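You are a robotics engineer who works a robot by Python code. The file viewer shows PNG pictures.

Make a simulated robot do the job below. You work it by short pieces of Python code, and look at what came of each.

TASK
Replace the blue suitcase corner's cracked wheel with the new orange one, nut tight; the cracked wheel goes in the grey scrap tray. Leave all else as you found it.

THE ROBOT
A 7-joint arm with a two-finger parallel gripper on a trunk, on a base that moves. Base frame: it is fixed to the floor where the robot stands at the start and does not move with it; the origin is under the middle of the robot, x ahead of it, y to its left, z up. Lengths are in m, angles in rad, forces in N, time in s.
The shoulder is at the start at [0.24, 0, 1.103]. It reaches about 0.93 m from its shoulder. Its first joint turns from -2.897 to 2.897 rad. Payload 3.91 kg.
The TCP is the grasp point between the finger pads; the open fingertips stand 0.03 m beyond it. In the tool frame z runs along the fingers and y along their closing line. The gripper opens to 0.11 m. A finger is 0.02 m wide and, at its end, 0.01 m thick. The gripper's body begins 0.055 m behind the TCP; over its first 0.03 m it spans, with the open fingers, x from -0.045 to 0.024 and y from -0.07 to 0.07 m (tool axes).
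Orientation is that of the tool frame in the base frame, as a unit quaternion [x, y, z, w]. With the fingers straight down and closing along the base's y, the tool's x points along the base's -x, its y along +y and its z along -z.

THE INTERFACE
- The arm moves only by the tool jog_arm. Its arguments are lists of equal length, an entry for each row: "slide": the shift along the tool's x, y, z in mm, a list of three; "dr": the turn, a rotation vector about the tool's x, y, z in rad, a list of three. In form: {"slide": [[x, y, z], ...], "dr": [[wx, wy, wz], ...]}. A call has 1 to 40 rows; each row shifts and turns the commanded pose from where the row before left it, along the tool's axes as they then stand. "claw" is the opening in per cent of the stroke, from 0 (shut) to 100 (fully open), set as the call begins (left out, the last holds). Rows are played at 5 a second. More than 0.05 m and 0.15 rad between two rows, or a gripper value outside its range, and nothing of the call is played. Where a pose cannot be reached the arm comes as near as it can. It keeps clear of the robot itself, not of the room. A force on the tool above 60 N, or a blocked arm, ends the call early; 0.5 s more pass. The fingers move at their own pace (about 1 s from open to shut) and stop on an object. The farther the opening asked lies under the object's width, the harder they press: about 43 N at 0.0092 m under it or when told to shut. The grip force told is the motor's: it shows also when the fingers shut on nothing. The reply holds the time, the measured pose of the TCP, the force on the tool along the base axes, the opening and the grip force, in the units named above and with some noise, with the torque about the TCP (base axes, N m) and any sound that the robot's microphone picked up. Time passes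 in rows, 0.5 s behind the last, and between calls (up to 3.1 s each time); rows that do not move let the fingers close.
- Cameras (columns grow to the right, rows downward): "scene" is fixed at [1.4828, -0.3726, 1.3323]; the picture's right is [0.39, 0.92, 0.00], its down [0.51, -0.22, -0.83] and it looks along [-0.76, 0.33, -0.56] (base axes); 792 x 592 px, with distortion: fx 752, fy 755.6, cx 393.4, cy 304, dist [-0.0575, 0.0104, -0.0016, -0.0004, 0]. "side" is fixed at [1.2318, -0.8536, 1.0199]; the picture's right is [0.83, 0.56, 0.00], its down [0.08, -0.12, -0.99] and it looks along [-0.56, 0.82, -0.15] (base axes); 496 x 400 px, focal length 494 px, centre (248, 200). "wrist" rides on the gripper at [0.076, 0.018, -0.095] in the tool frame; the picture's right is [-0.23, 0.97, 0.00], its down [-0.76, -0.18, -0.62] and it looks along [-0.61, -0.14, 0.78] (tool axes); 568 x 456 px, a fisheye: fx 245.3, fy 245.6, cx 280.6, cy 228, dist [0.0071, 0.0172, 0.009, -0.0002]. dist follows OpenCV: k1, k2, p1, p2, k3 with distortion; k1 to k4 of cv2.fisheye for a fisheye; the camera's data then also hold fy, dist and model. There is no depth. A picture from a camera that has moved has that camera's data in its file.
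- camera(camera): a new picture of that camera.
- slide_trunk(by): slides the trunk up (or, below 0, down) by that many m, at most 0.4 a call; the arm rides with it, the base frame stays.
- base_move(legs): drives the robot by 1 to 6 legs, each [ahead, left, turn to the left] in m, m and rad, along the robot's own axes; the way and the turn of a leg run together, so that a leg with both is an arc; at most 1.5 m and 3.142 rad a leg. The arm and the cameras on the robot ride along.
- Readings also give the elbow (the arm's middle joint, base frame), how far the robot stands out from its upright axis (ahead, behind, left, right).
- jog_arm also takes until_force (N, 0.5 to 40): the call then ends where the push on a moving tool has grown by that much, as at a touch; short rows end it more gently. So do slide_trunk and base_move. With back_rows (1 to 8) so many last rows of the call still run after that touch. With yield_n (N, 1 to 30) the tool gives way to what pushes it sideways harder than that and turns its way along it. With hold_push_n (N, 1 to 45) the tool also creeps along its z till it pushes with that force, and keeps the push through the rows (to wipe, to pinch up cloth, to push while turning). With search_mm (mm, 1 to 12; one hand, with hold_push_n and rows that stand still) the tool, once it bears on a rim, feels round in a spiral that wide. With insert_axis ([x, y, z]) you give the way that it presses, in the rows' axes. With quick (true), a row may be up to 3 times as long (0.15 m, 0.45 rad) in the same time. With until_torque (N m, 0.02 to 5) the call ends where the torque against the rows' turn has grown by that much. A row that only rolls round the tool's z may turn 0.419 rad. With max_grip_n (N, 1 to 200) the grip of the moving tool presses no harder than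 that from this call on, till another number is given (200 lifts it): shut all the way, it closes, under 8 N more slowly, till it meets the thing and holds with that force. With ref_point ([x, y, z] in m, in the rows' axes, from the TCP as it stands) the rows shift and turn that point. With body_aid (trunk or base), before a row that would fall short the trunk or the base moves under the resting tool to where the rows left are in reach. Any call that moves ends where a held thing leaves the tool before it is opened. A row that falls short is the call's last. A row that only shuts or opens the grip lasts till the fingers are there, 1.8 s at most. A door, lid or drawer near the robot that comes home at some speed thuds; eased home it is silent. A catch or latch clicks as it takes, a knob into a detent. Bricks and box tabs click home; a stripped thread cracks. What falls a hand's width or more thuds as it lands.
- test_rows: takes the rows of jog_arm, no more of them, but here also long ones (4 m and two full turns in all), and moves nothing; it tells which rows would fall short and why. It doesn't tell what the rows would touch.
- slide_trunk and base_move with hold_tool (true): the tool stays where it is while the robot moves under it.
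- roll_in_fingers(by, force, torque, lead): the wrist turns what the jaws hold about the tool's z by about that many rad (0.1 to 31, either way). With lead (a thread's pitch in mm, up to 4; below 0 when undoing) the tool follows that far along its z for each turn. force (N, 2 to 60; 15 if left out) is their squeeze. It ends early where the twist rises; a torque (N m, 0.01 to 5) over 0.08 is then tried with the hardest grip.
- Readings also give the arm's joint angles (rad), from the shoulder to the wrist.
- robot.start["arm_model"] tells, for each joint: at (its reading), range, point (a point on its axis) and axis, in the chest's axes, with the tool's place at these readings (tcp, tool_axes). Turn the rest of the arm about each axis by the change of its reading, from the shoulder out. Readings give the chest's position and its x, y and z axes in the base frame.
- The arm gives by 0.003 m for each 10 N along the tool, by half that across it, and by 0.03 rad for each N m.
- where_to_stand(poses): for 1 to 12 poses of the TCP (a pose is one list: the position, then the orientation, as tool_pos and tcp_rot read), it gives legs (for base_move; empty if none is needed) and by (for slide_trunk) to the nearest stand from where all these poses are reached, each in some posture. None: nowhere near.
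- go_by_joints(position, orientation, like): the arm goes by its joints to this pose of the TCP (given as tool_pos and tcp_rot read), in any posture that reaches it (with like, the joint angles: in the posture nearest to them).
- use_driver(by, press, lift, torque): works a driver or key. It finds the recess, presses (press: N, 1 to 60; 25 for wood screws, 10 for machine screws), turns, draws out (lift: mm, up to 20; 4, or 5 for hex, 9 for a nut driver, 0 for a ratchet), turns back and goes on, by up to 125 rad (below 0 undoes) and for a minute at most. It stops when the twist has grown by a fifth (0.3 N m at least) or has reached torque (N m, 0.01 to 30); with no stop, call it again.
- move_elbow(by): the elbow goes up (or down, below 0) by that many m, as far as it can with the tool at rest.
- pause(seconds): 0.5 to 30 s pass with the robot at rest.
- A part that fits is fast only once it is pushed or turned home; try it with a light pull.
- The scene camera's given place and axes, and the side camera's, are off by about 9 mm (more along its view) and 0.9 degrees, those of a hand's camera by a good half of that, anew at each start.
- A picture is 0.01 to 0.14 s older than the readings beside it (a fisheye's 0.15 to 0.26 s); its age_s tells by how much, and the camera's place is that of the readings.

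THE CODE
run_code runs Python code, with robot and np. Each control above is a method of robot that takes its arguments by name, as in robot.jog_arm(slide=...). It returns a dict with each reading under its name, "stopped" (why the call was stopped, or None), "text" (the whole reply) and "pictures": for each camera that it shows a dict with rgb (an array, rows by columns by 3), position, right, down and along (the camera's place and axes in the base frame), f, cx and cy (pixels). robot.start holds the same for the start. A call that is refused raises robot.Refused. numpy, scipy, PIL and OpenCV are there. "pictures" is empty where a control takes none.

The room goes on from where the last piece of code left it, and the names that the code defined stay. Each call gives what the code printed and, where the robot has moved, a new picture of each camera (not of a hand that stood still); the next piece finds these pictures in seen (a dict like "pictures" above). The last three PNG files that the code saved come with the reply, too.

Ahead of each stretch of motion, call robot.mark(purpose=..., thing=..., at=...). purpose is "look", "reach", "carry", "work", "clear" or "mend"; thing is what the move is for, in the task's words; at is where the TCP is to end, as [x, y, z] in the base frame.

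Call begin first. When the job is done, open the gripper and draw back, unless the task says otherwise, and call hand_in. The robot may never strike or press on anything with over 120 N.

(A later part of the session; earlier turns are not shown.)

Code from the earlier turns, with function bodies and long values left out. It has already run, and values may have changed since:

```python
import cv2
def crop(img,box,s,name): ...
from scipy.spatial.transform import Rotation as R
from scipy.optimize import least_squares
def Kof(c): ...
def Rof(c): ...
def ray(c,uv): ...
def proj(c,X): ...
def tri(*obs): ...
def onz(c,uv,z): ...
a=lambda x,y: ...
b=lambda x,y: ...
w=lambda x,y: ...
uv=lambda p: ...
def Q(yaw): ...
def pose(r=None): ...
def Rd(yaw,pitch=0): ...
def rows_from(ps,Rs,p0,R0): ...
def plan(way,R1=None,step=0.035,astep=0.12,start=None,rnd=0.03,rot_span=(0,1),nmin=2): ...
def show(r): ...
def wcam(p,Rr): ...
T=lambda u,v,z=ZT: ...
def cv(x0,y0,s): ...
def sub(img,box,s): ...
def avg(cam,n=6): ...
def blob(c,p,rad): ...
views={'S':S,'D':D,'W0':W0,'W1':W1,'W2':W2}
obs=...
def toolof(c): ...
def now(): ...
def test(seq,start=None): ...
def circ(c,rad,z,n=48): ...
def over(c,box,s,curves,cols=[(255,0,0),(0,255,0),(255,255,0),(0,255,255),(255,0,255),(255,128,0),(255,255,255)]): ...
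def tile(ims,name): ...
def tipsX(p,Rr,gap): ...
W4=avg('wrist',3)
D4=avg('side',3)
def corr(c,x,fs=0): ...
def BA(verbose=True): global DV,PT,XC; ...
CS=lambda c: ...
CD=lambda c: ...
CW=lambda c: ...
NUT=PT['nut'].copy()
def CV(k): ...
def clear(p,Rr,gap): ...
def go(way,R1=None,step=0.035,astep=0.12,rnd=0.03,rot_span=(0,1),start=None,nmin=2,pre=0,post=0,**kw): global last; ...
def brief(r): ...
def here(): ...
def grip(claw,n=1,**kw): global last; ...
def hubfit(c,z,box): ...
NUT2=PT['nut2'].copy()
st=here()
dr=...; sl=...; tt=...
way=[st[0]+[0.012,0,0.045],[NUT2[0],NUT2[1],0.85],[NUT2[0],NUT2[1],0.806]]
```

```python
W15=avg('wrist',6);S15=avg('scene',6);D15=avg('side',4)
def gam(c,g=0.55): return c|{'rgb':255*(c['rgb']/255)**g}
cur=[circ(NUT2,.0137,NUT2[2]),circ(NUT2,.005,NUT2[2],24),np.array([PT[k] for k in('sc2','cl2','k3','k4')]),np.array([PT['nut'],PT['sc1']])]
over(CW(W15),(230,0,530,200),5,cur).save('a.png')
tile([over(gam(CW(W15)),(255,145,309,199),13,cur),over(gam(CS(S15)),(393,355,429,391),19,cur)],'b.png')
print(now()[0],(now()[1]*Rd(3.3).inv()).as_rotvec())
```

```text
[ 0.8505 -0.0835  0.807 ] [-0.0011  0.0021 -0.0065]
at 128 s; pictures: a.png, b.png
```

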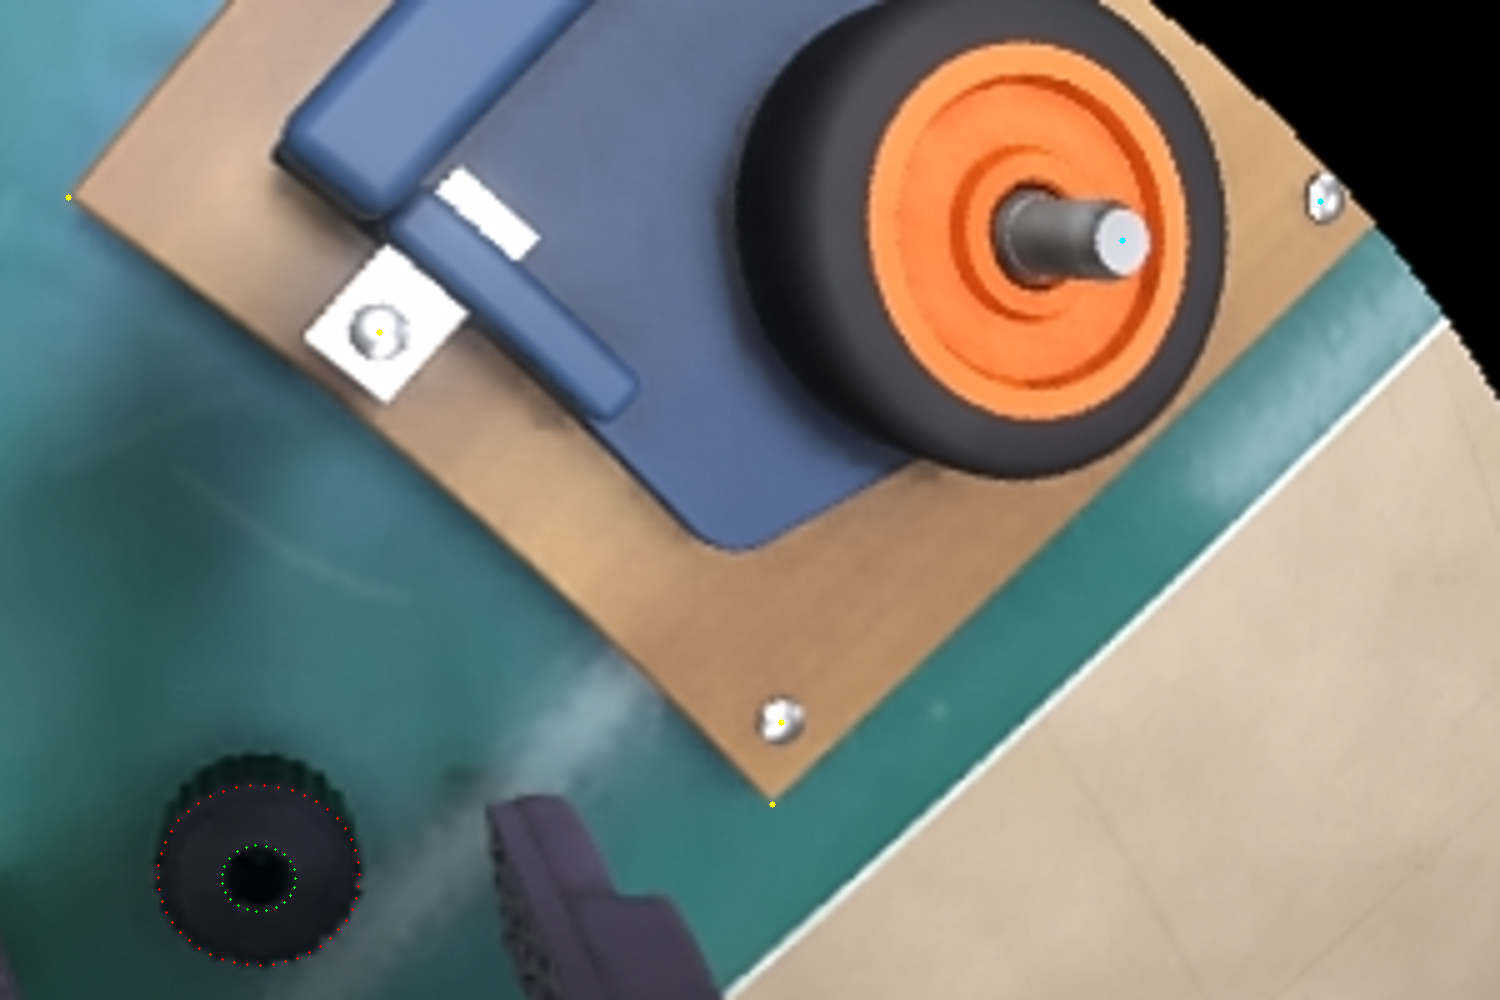

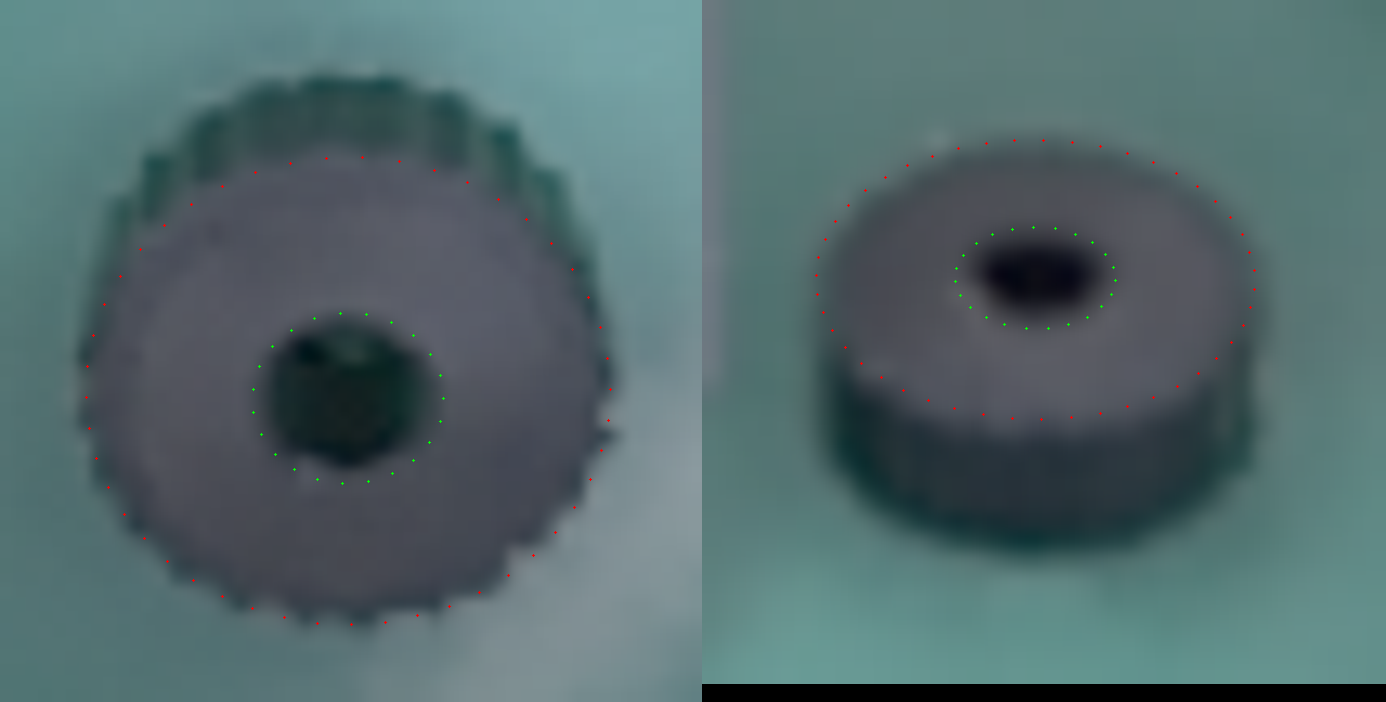

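```python
r=go([[NUT2[0]+0.0001,NUT2[1],0.7828]],Rd(3.3),step=0.008,start=now(),claw=35)
```

```text
clock: 129.5 | tool_pos: [0.8485, -0.0845, 0.7821] | tcp_rot: [0.997, 0.079, -0.001, 0.0] | ft_force: [0.7, -0.1, 0.5] | wrist_torque: [-0.02, 0.03, -0.02] | finger_gap: 0.0389 | finger_force: 0.1 | joint angles: [1.658, 1.766, -2.046, 2.375, 1.363, -1.105, -2.128] | elbow: [0.6945, -0.3666, 1.1558] | trunk travel left (down, up): [-0.617, 0.066]
at 129 s; pictures: scene, wrist, side
```

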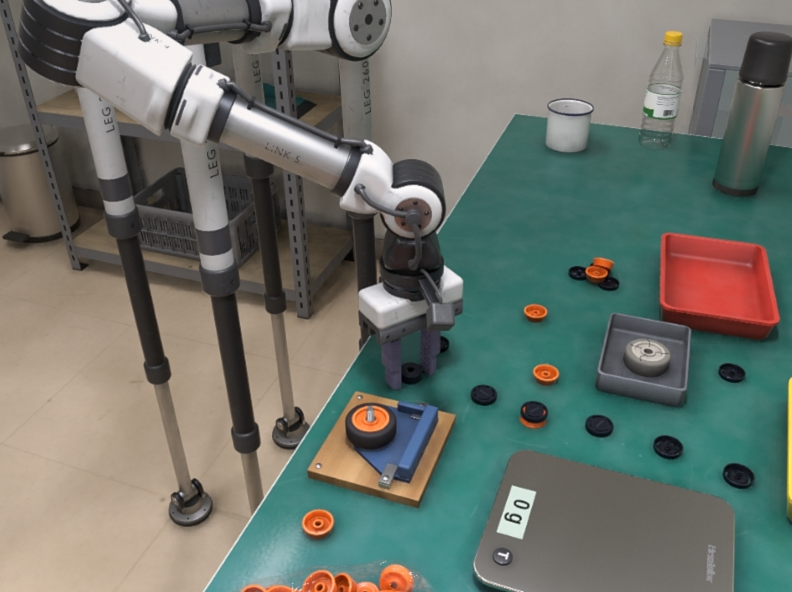

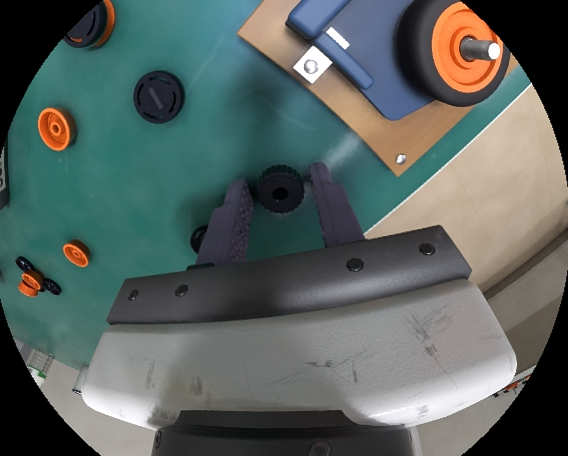

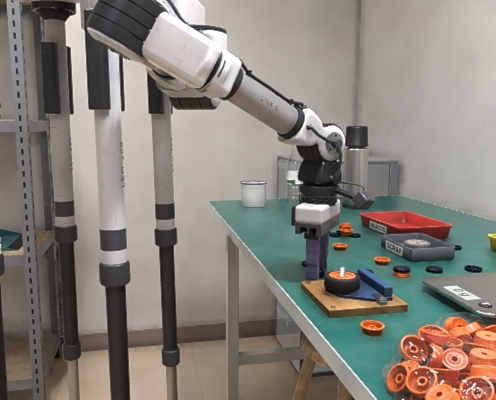

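```python
W16=avg('wrist',6);p,Rr=now();print(p,(Rr*Rd(3.3).inv()).as_rotvec(),Rr.inv().apply(NUT2-p))
ta=p+Rr.apply([0,0,p[2]-NUT2[2]])
cur=[circ(NUT2,.0137,NUT2[2]),circ(ta,.005,NUT2[2],24),np.array([PT[k] for k in('sc2','cl2','k3','k4')]),np.array([PT['nut'],PT['sc1']])]
over(CW(W16),(230,0,530,220),5,cur).save('a.png')
over(gam(CW(W16)),(245,155,315,225),13,cur).save('b.png')
```

```text
[ 0.8501 -0.0849  0.7816] [-0.0021  0.0031 -0.0009] [-0.0006 -0.0002  0.019 ]
at 129 s; pictures: a.png, b.png
```

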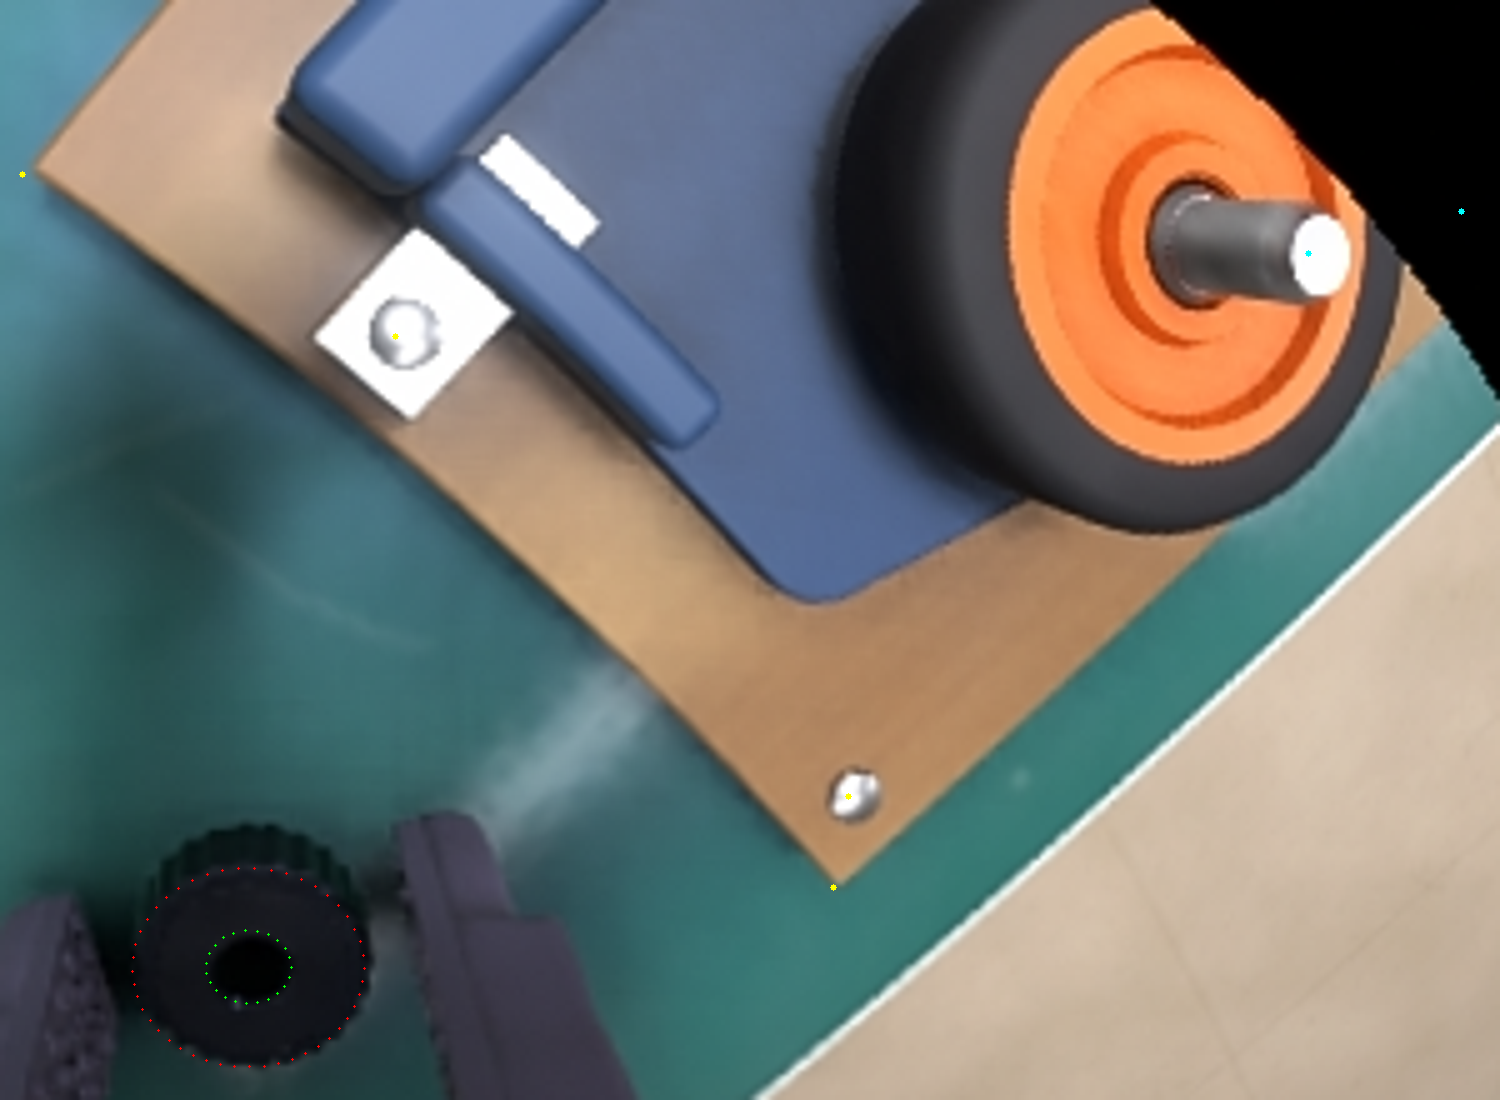

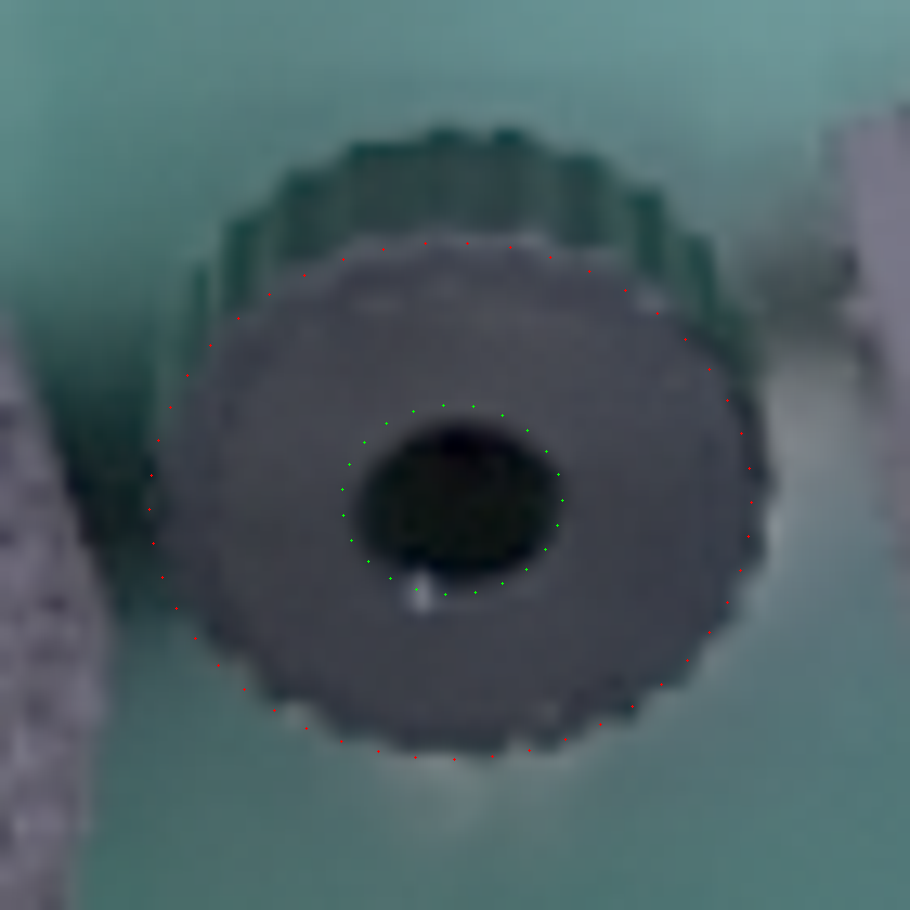

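```python
grip(0,max_grip_n=30)
st=here();print(st[0])
way=[st[0]+[0.005,-0.005,0.072],[NUT[0],NUT[1],0.854],[NUT[0],NUT[1],0.840]]
sl,dr=plan(way,Rd(3.3),0.02,0.12,st,0.03);tt=robot.test_rows(slide=sl,dr=dr)['text'];print(len(sl),tt)
if tt.startswith('every'):
    robot.mark(purpose="carry",thing="nut",at=[NUT[0],NUT[1],0.832])
    r=go(way,Rd(3.3),step=0.02,start=st,rnd=0.03)
```

```text
clock: 130.6 | tool_pos: [0.8484, -0.0846, 0.7821] | tcp_rot: [0.997, 0.079, -0.001, 0.0] | ft_force: [-1.3, -0.1, 0.3] | mean force: [-0.25, 0.18, -0.02] | wrist_torque: [-0.01, 0.01, -0.04] | finger_gap: 0.0269 | finger_force: 27.4 | joint angles: [1.658, 1.766, -2.046, 2.375, 1.363, -1.105, -2.128] | elbow: [0.6945, -0.3666, 1.1558] | trunk travel left (down, up): [-0.617, 0.066]
[ 0.8492 -0.0848  0.7819]
13 every row is in reach
clock: 133.6 | tool_pos: [0.9345, -0.171, 0.8386] | tcp_rot: [0.997, 0.079, 0.001, 0.001] | ft_force: [0.7, -0.2, -1.0] | wrist_torque: [0.01, 0.03, 0.0] | finger_gap: 0.0269 | finger_force: 27.7 | joint angles: [1.744, 1.833, -1.894, 2.103, 1.639, -1.164, -2.545] | elbow: [0.6645, -0.3708, 1.1827] | trunk travel left (down, up): [-0.617, 0.066]
at 134 s; pictures: scene, wrist, side
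```

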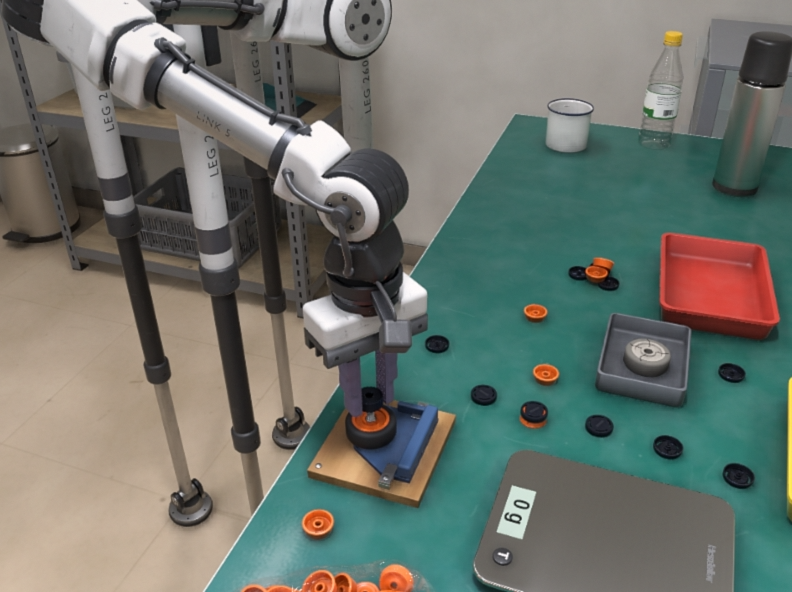

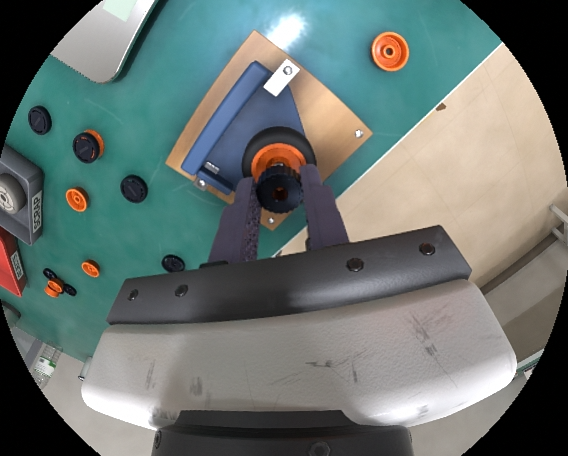

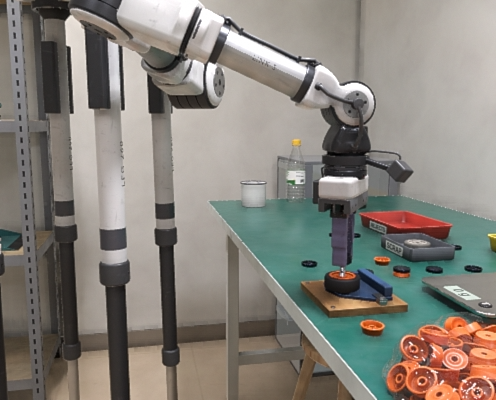

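```python
W17=avg('wrist',6);S17=avg('scene',6);D17=avg('side',6);p,Rr=now();print(p,(Rr*Rd(3.3).inv()).as_rotvec())
def locate(Wn,ref='W6',names=('sc1','sc2','cl1','cl2','k1','k2','k3','k4','capA','capB','b2','capC','b3')):
    p0,R0=toolof(Wn);g=lambda c:cv2.cvtColor(c['rgb'].astype(np.float32),cv2.COLOR_RGB2GRAY)
    A,B=g(views[ref]),g(Wn);Xs=[];qs=[]
    for n in names:
        a_=obs[n][ref];b_=proj(CW(Wn),PT[n]);w=13 if n[0] in 'sck' and n[:3]!='cap' else 45
        T_=cv2.resize(cv2.getRectSubPix(A,(w,w),tuple(map(float,a_))),None,fx=8,fy=8,interpolation=cv2.INTER_CUBIC)
        I_=cv2.resize(cv2.getRectSubPix(B,(w+10,w+10),tuple(map(float,b_))),None,fx=8,fy=8,interpolation=cv2.INTER_CUBIC)
        m=cv2.matchTemplate(I_,T_,cv2.TM_CCOEFF_NORMED);_,v,_,l=cv2.minMaxLoc(m)
        if v>0.8: Xs.append(PT[n]);qs.append(b_+(np.array(l)-40)/8)
    f=lambda x:np.r_[(proj(CW(wcam(p0+x[:3],R.from_rotvec(x[3:])*R0)),np.array(Xs))-qs).ravel()/.3,x/[.0015,.0015,.0015,.003,.003,.003]]
    s=least_squares(f,np.zeros(6),x_scale=.001);print(len(Xs),s.x,np.std(s.fun)*.3)
    return p0+s.x[:3],R.from_rotvec(s.x[3:])*R0
pv,Rv=locate(W17);nb=pv+Rv.apply([0,0,.032]);print(pv,nb,NUT-nb)
cw=CW(wcam(pv,Rv))|{'rgb':W17['rgb']};nt=pv+Rv.apply([0,0,.019])
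cur=[circ(nt,.0137,nt[2]),circ(nt,.0045,nt[2],24),circ(nb,.0137,nb[2]),circ(NUT,.003,NUT[2],24)]
over(gam(cw),(245,155,315,225),13,cur).save('a.png')
tile([over(gam(CS(S17)),(350,380,396,426),15,cur),over(gam(CD(D17)),(325,248,361,284),19,cur)],'b.png')
```

```text
[ 0.9346 -0.1696  0.8394] [-0.0036 -0.0029  0.001 ]
13 [-0.0004 -0.0004  0.0018 -0.0011  0.001   0.0019] 0.27094420386886237
[ 0.9342 -0.17    0.8412] [ 0.9343 -0.1702  0.8092] [ 0.0002  0.0003 -0.0054]
at 134 s; pictures: a.png, b.png
```

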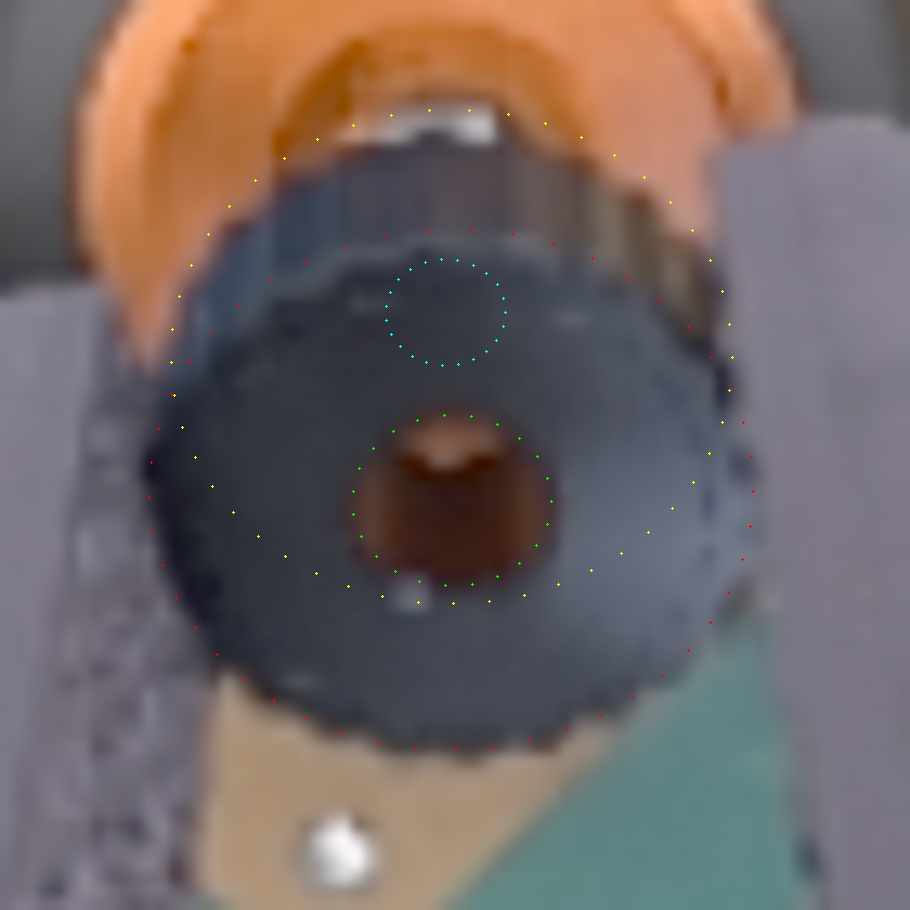

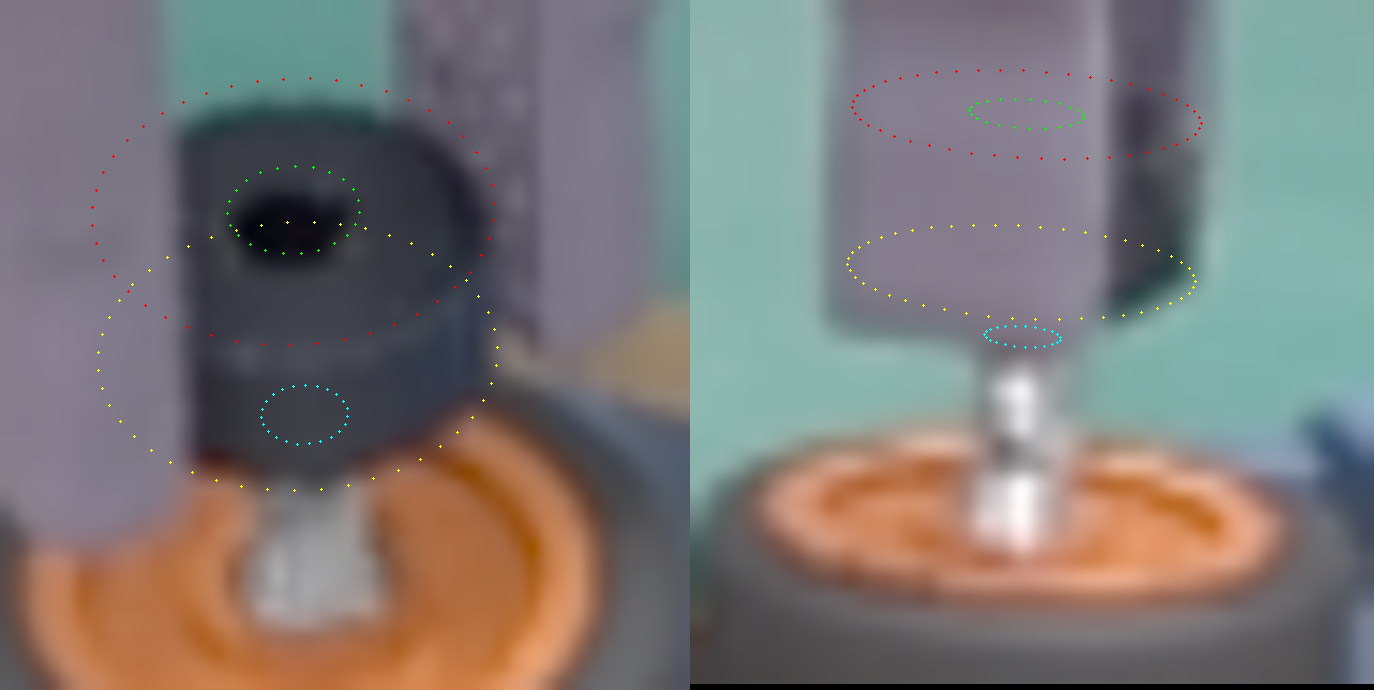

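```python
st=(pv,Rv);z_before=pose()[0][2]
robot.mark(purpose="carry",thing="nut",at=[NUT[0],NUT[1],0.830])
r=go([pv+[.0003,.0005,-.003],pv+[.0003,.0005,-.017]],Rd(3.3),step=0.002,start=st,rnd=0.002,rot_span=(0,0.3),until_force=4)
print(pose()[0][2]-z_before,now()[0])
S18=avg('scene',4);D18=avg('side',4)
cur=[circ(NUT,.003,NUT[2],24)]
tile([over(gam(CS(S18)),(350,380,396,426),15,cur),over(gam(CD(D18)),(325,248,361,284),19,cur)],'b.png')
```

```text
clock: 136.0 | tool_pos: [0.9333, -0.1703, 0.8283] | tcp_rot: [0.997, 0.079, 0.003, -0.001] | ft_force: [0.3, 0.2, 0.1] | wrist_torque: [-0.05, 0.02, -0.02] | finger_gap: 0.0269 | finger_force: 27.7 | joint angles: [1.742, 1.81, -1.913, 2.098, 1.614, -1.152, -2.541] | elbow: [0.6685, -0.3729, 1.1762] | trunk travel left (down, up): [-0.617, 0.065] | stopped in row 9: the force on the tool changed by as much as was asked; the commanded pose now lies on the row's line, as far along as the tool got
-0.010299999999999976 [ 0.936  -0.1713  0.8289]
at 136 s; pictures: scene, wrist, side, b.png
```

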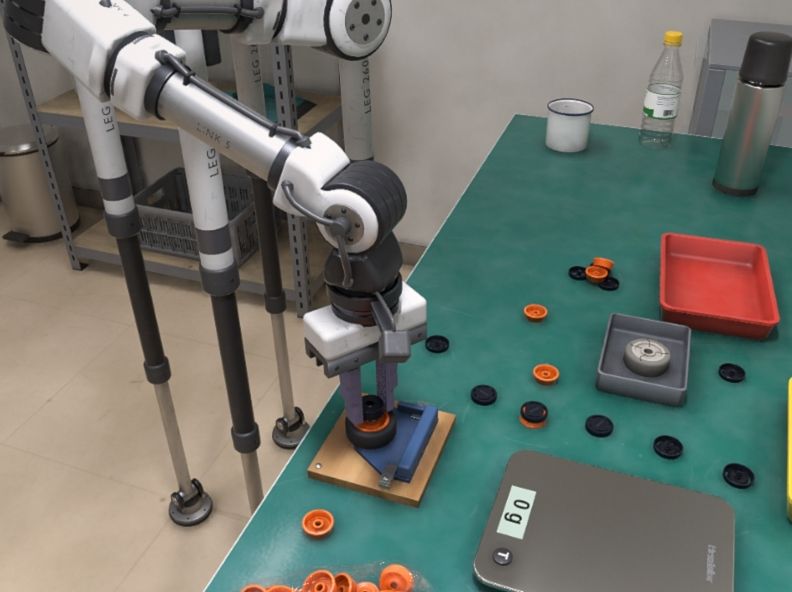

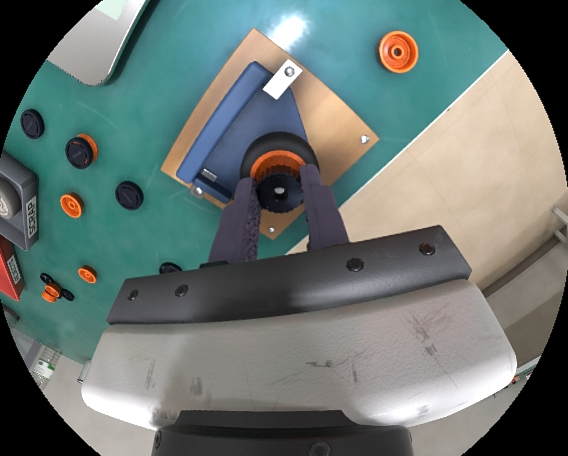

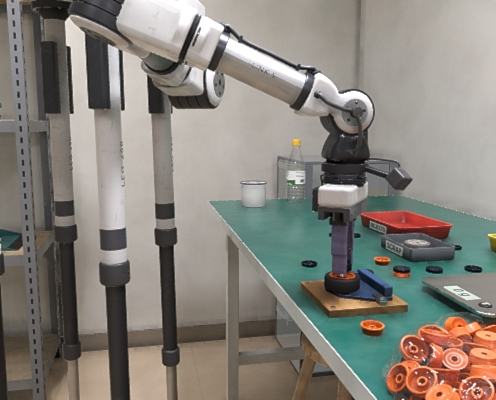

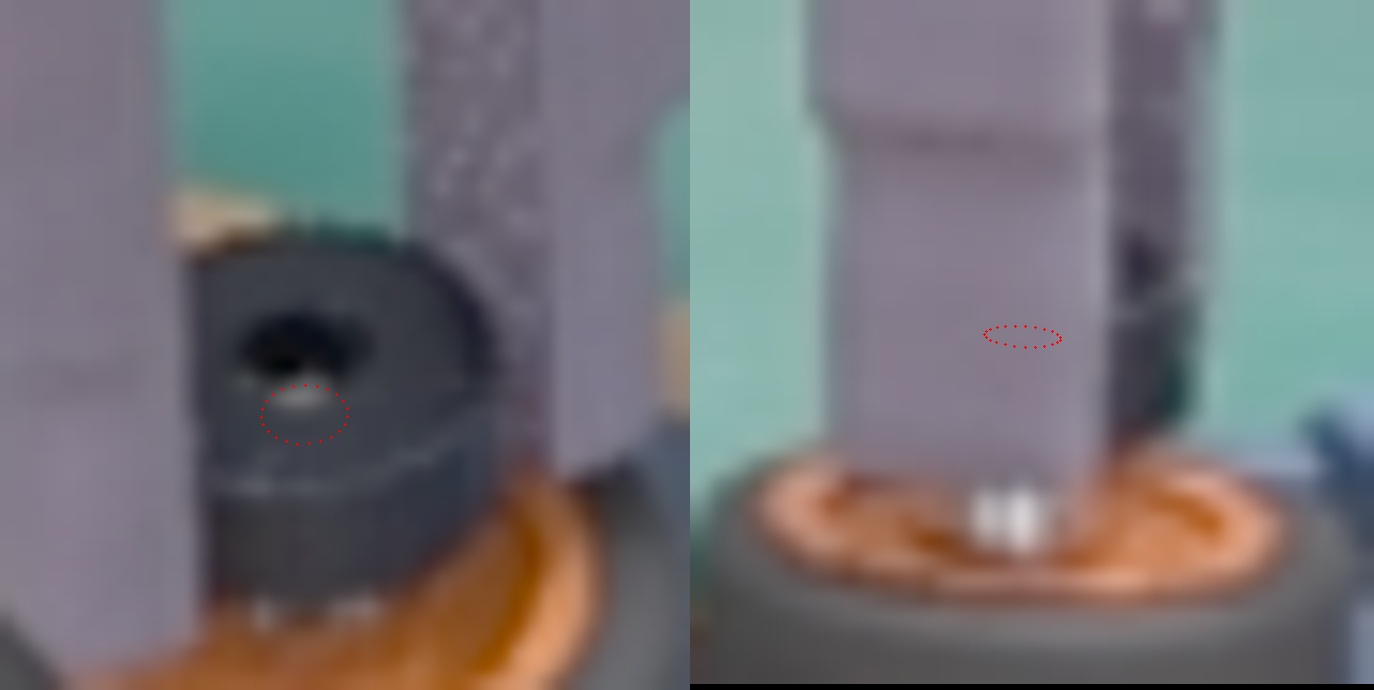

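```python
robot.mark(purpose="work",thing="nut",at=[NUT[0],NUT[1],0.822])
n=10
last=robot.jog_arm(slide=[[0,0,0]]*n,dr=[[0,0,0.25]]*n,hold_push_n=4,until_torque=0.25);brief(last)
print(now()[0],(now()[1]*Rd(0.8).inv()).as_rotvec())
S19=avg('scene',4);D19=avg('side',4);W19=avg('wrist',3)
tile([sub(gam(W19)['rgb'],(235,145,325,235),8),over(gam(CD(D19)),(325,248,361,284),19,cur)],'b.png')
```

```text
clock: 138.6 | tool_pos: [0.934, -0.1696, 0.8273] | tcp_rot: [-0.387, 0.922, 0.0, 0.0] | ft_force: [-0.1, 0.0, 3.5] | wrist_torque: [-0.01, 0.0, -0.01] | finger_gap: 0.0269 | finger_force: 27.5 | joint angles: [1.756, 1.752, -1.874, 2.094, 1.581, -1.215, -0.037] | elbow: [0.6645, -0.3776, 1.1588] | trunk travel left (down, up): [-0.617, 0.065]
[ 0.933  -0.1705  0.828 ] [ 0.002  -0.0001 -0.0024]
at 139 s; pictures: scene, wrist, side, b.png
```

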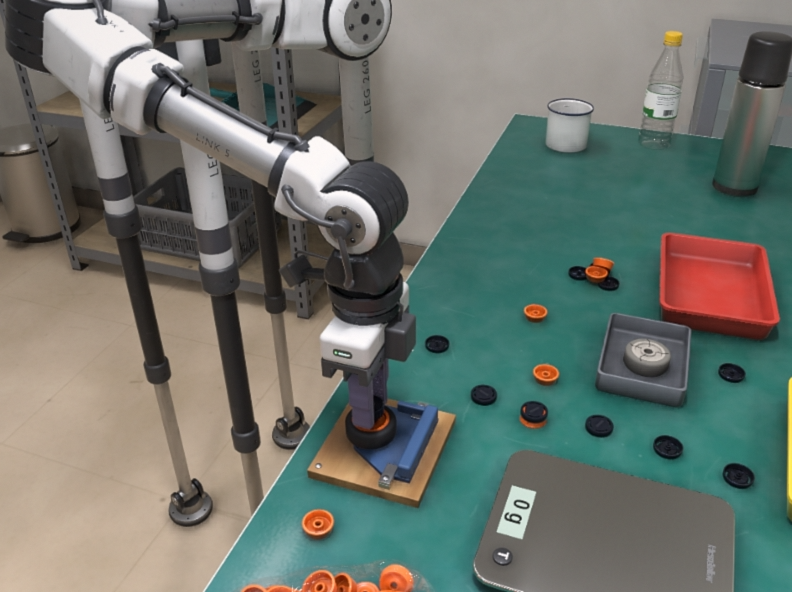

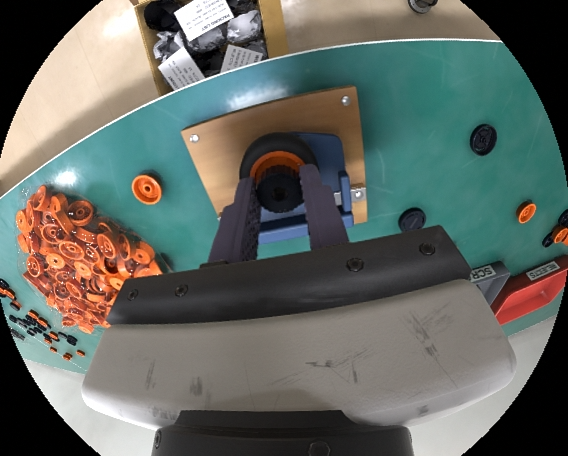

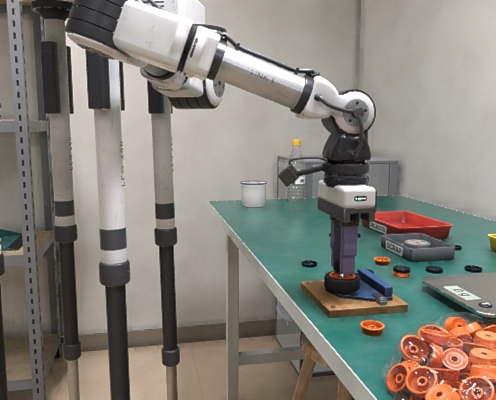

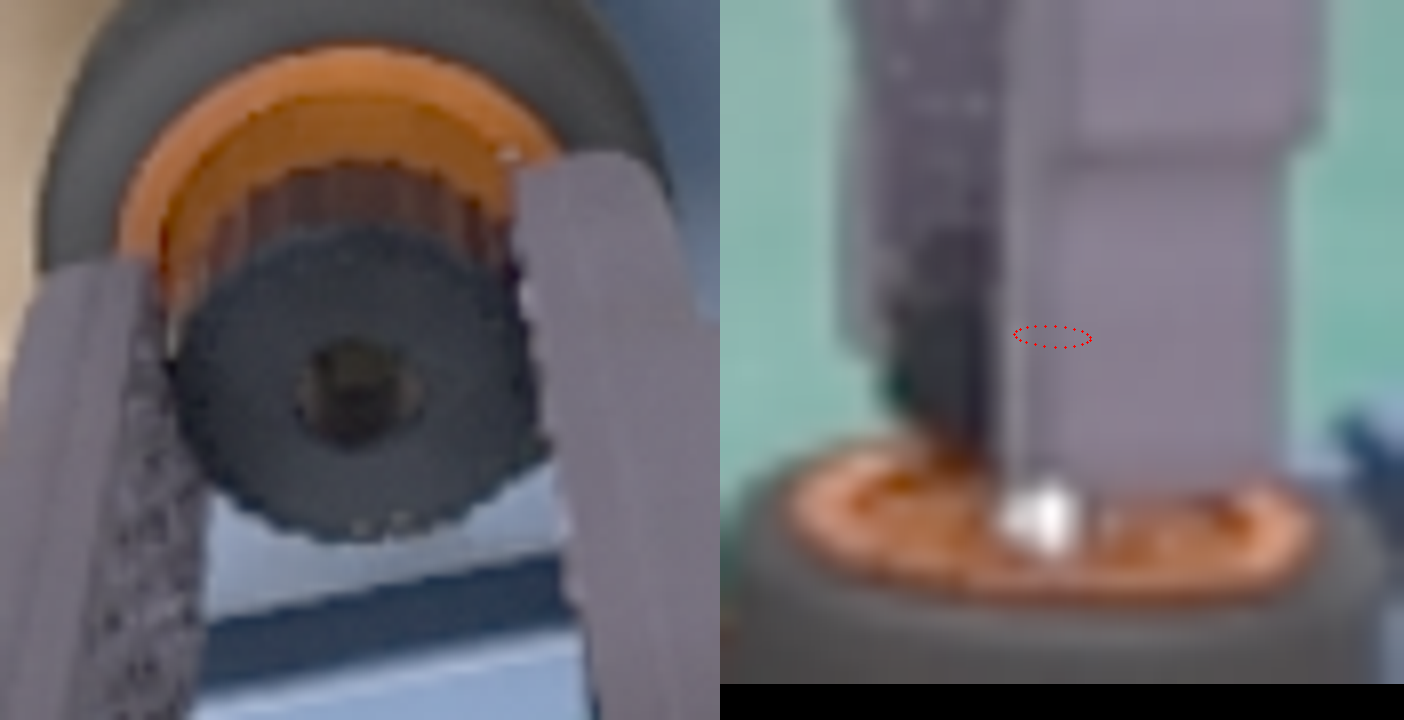

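```python
last=robot.roll_in_fingers(by=31,force=20,torque=0.7,lead=1.0);brief(last)
print(now()[0],(now()[1]*Rd(0.8).inv()).as_rotvec())
S20=avg('scene',4);D20=avg('side',4);W20=avg('wrist',3)
tile([sub(gam(W20)['rgb'],(235,145,325,235),8),over(gam(CD(D20)),(325,248,361,284),19,cur)],'b.png')
tile([sub(gam(W4)['rgb'],(235,145,325,235),8),over(gam(CD(D4)),(325,248,361,284),19,cur)],'c.png')
```

```text
clock: 201.2 | tool_pos: [0.9329, -0.1687, 0.8211] | tcp_rot: [0.796, 0.605, 0.002, 0.0] | ft_force: [0.2, -1.0, -0.4] | mean force: [0.08, 0.31, -0.25] | wrist_torque: [-0.01, 0.03, -0.02] | finger_gap: 0.0414 | finger_force: 0.1 | joint angles: [1.808, 0.922, -1.386, 2.093, 1.047, -2.011, 2.398] | elbow: [0.6372, -0.3174, 0.8895] | trunk travel left (down, up): [-0.617, 0.065] | fingers rolled: 27.751 | strokes: 10
[ 0.9343 -0.1699  0.8224] [ 0.0077  0.0007 -2.6432]
at 201 s; pictures: scene, wrist, side, b.png, c.png
```

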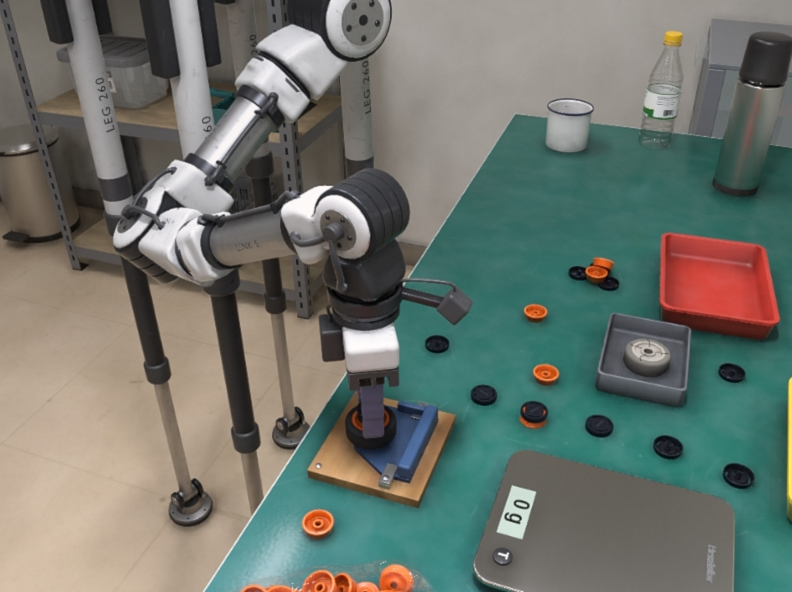

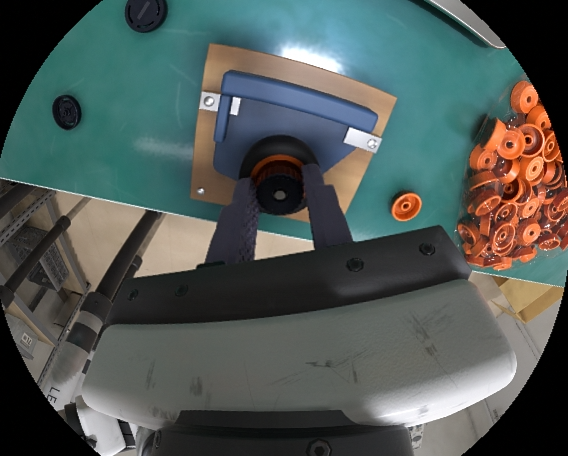

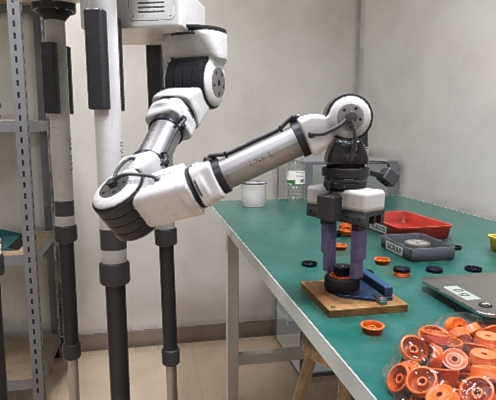

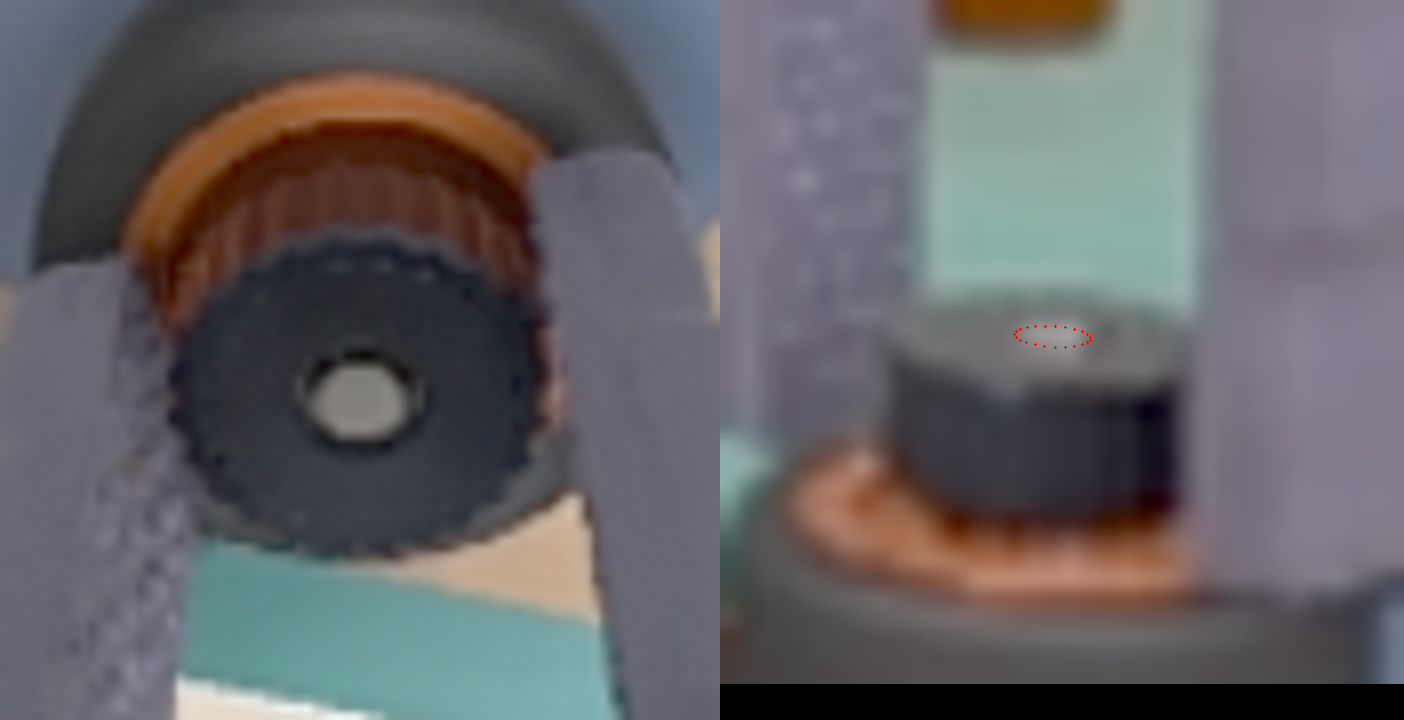

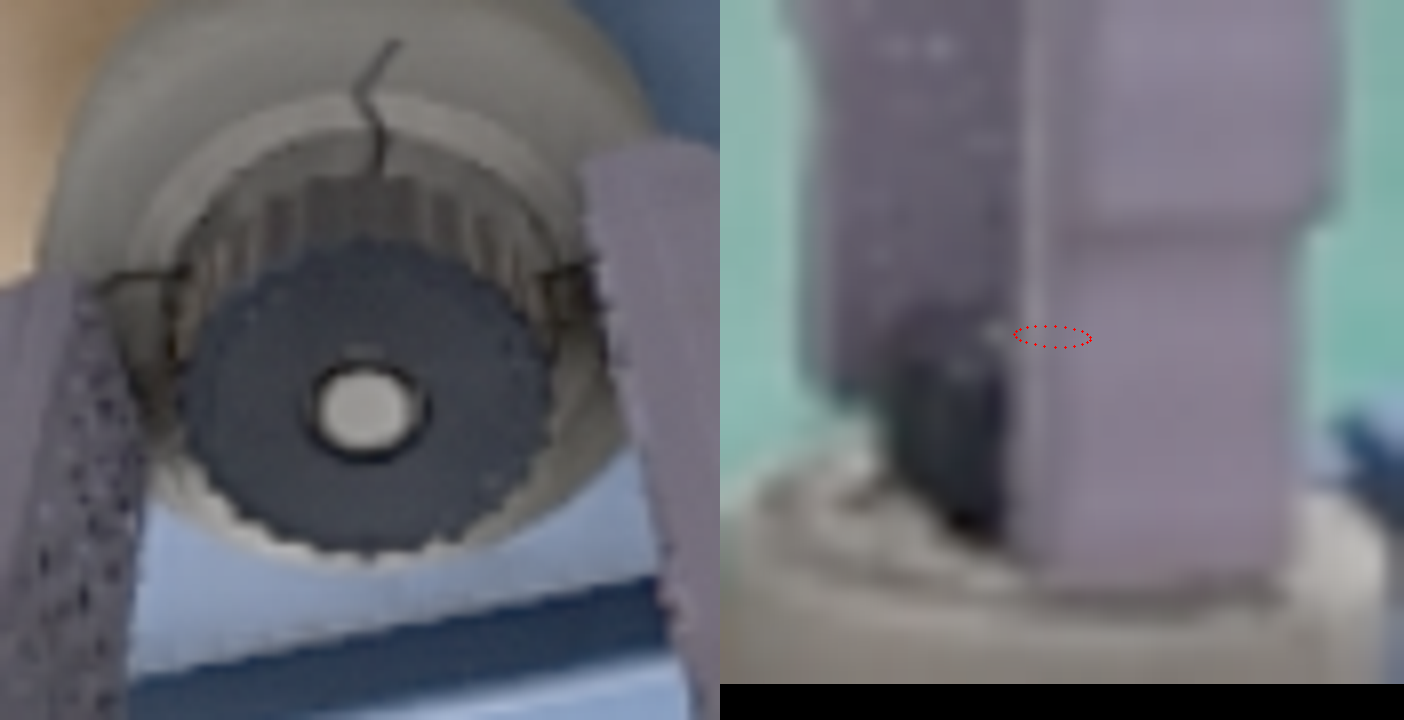

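```python
last=robot.roll_in_fingers(by=9,force=25,torque=0.7,lead=0.6);brief(last)
print(now()[0],(now()[1]*Rd(0.8).inv()).as_rotvec())
S21=avg('scene',4);D21=avg('side',4);W21=avg('wrist',3)
tile([sub(gam(W21)['rgb'],(235,145,325,235),8),over(gam(CD(D21)),(325,248,361,284),19,cur)],'b.png')
```

```text
clock: 222.3 | tool_pos: [0.9351, -0.1694, 0.8213] | tcp_rot: [-0.259, 0.966, 0.003, 0.006] | ft_force: [0.2, -0.1, 0.0] | mean force: [-0.08, 0.12, -0.1] | wrist_torque: [-0.02, 0.0, 0.02] | finger_gap: 0.0424 | finger_force: 0.1 | joint angles: [1.841, 1.152, -1.538, 2.093, 1.218, -1.787, 0.133] | elbow: [0.6299, -0.36, 0.9562] | trunk travel left (down, up): [-0.616, 0.066] | fingers rolled: 3.316 | strokes: 4 | stopped: the twist at the wrist rose to the torque asked for
[ 0.933  -0.17    0.8216] [ 0.0138 -0.0089 -0.2744]
at 222 s; pictures: scene, wrist, side, b.png
```

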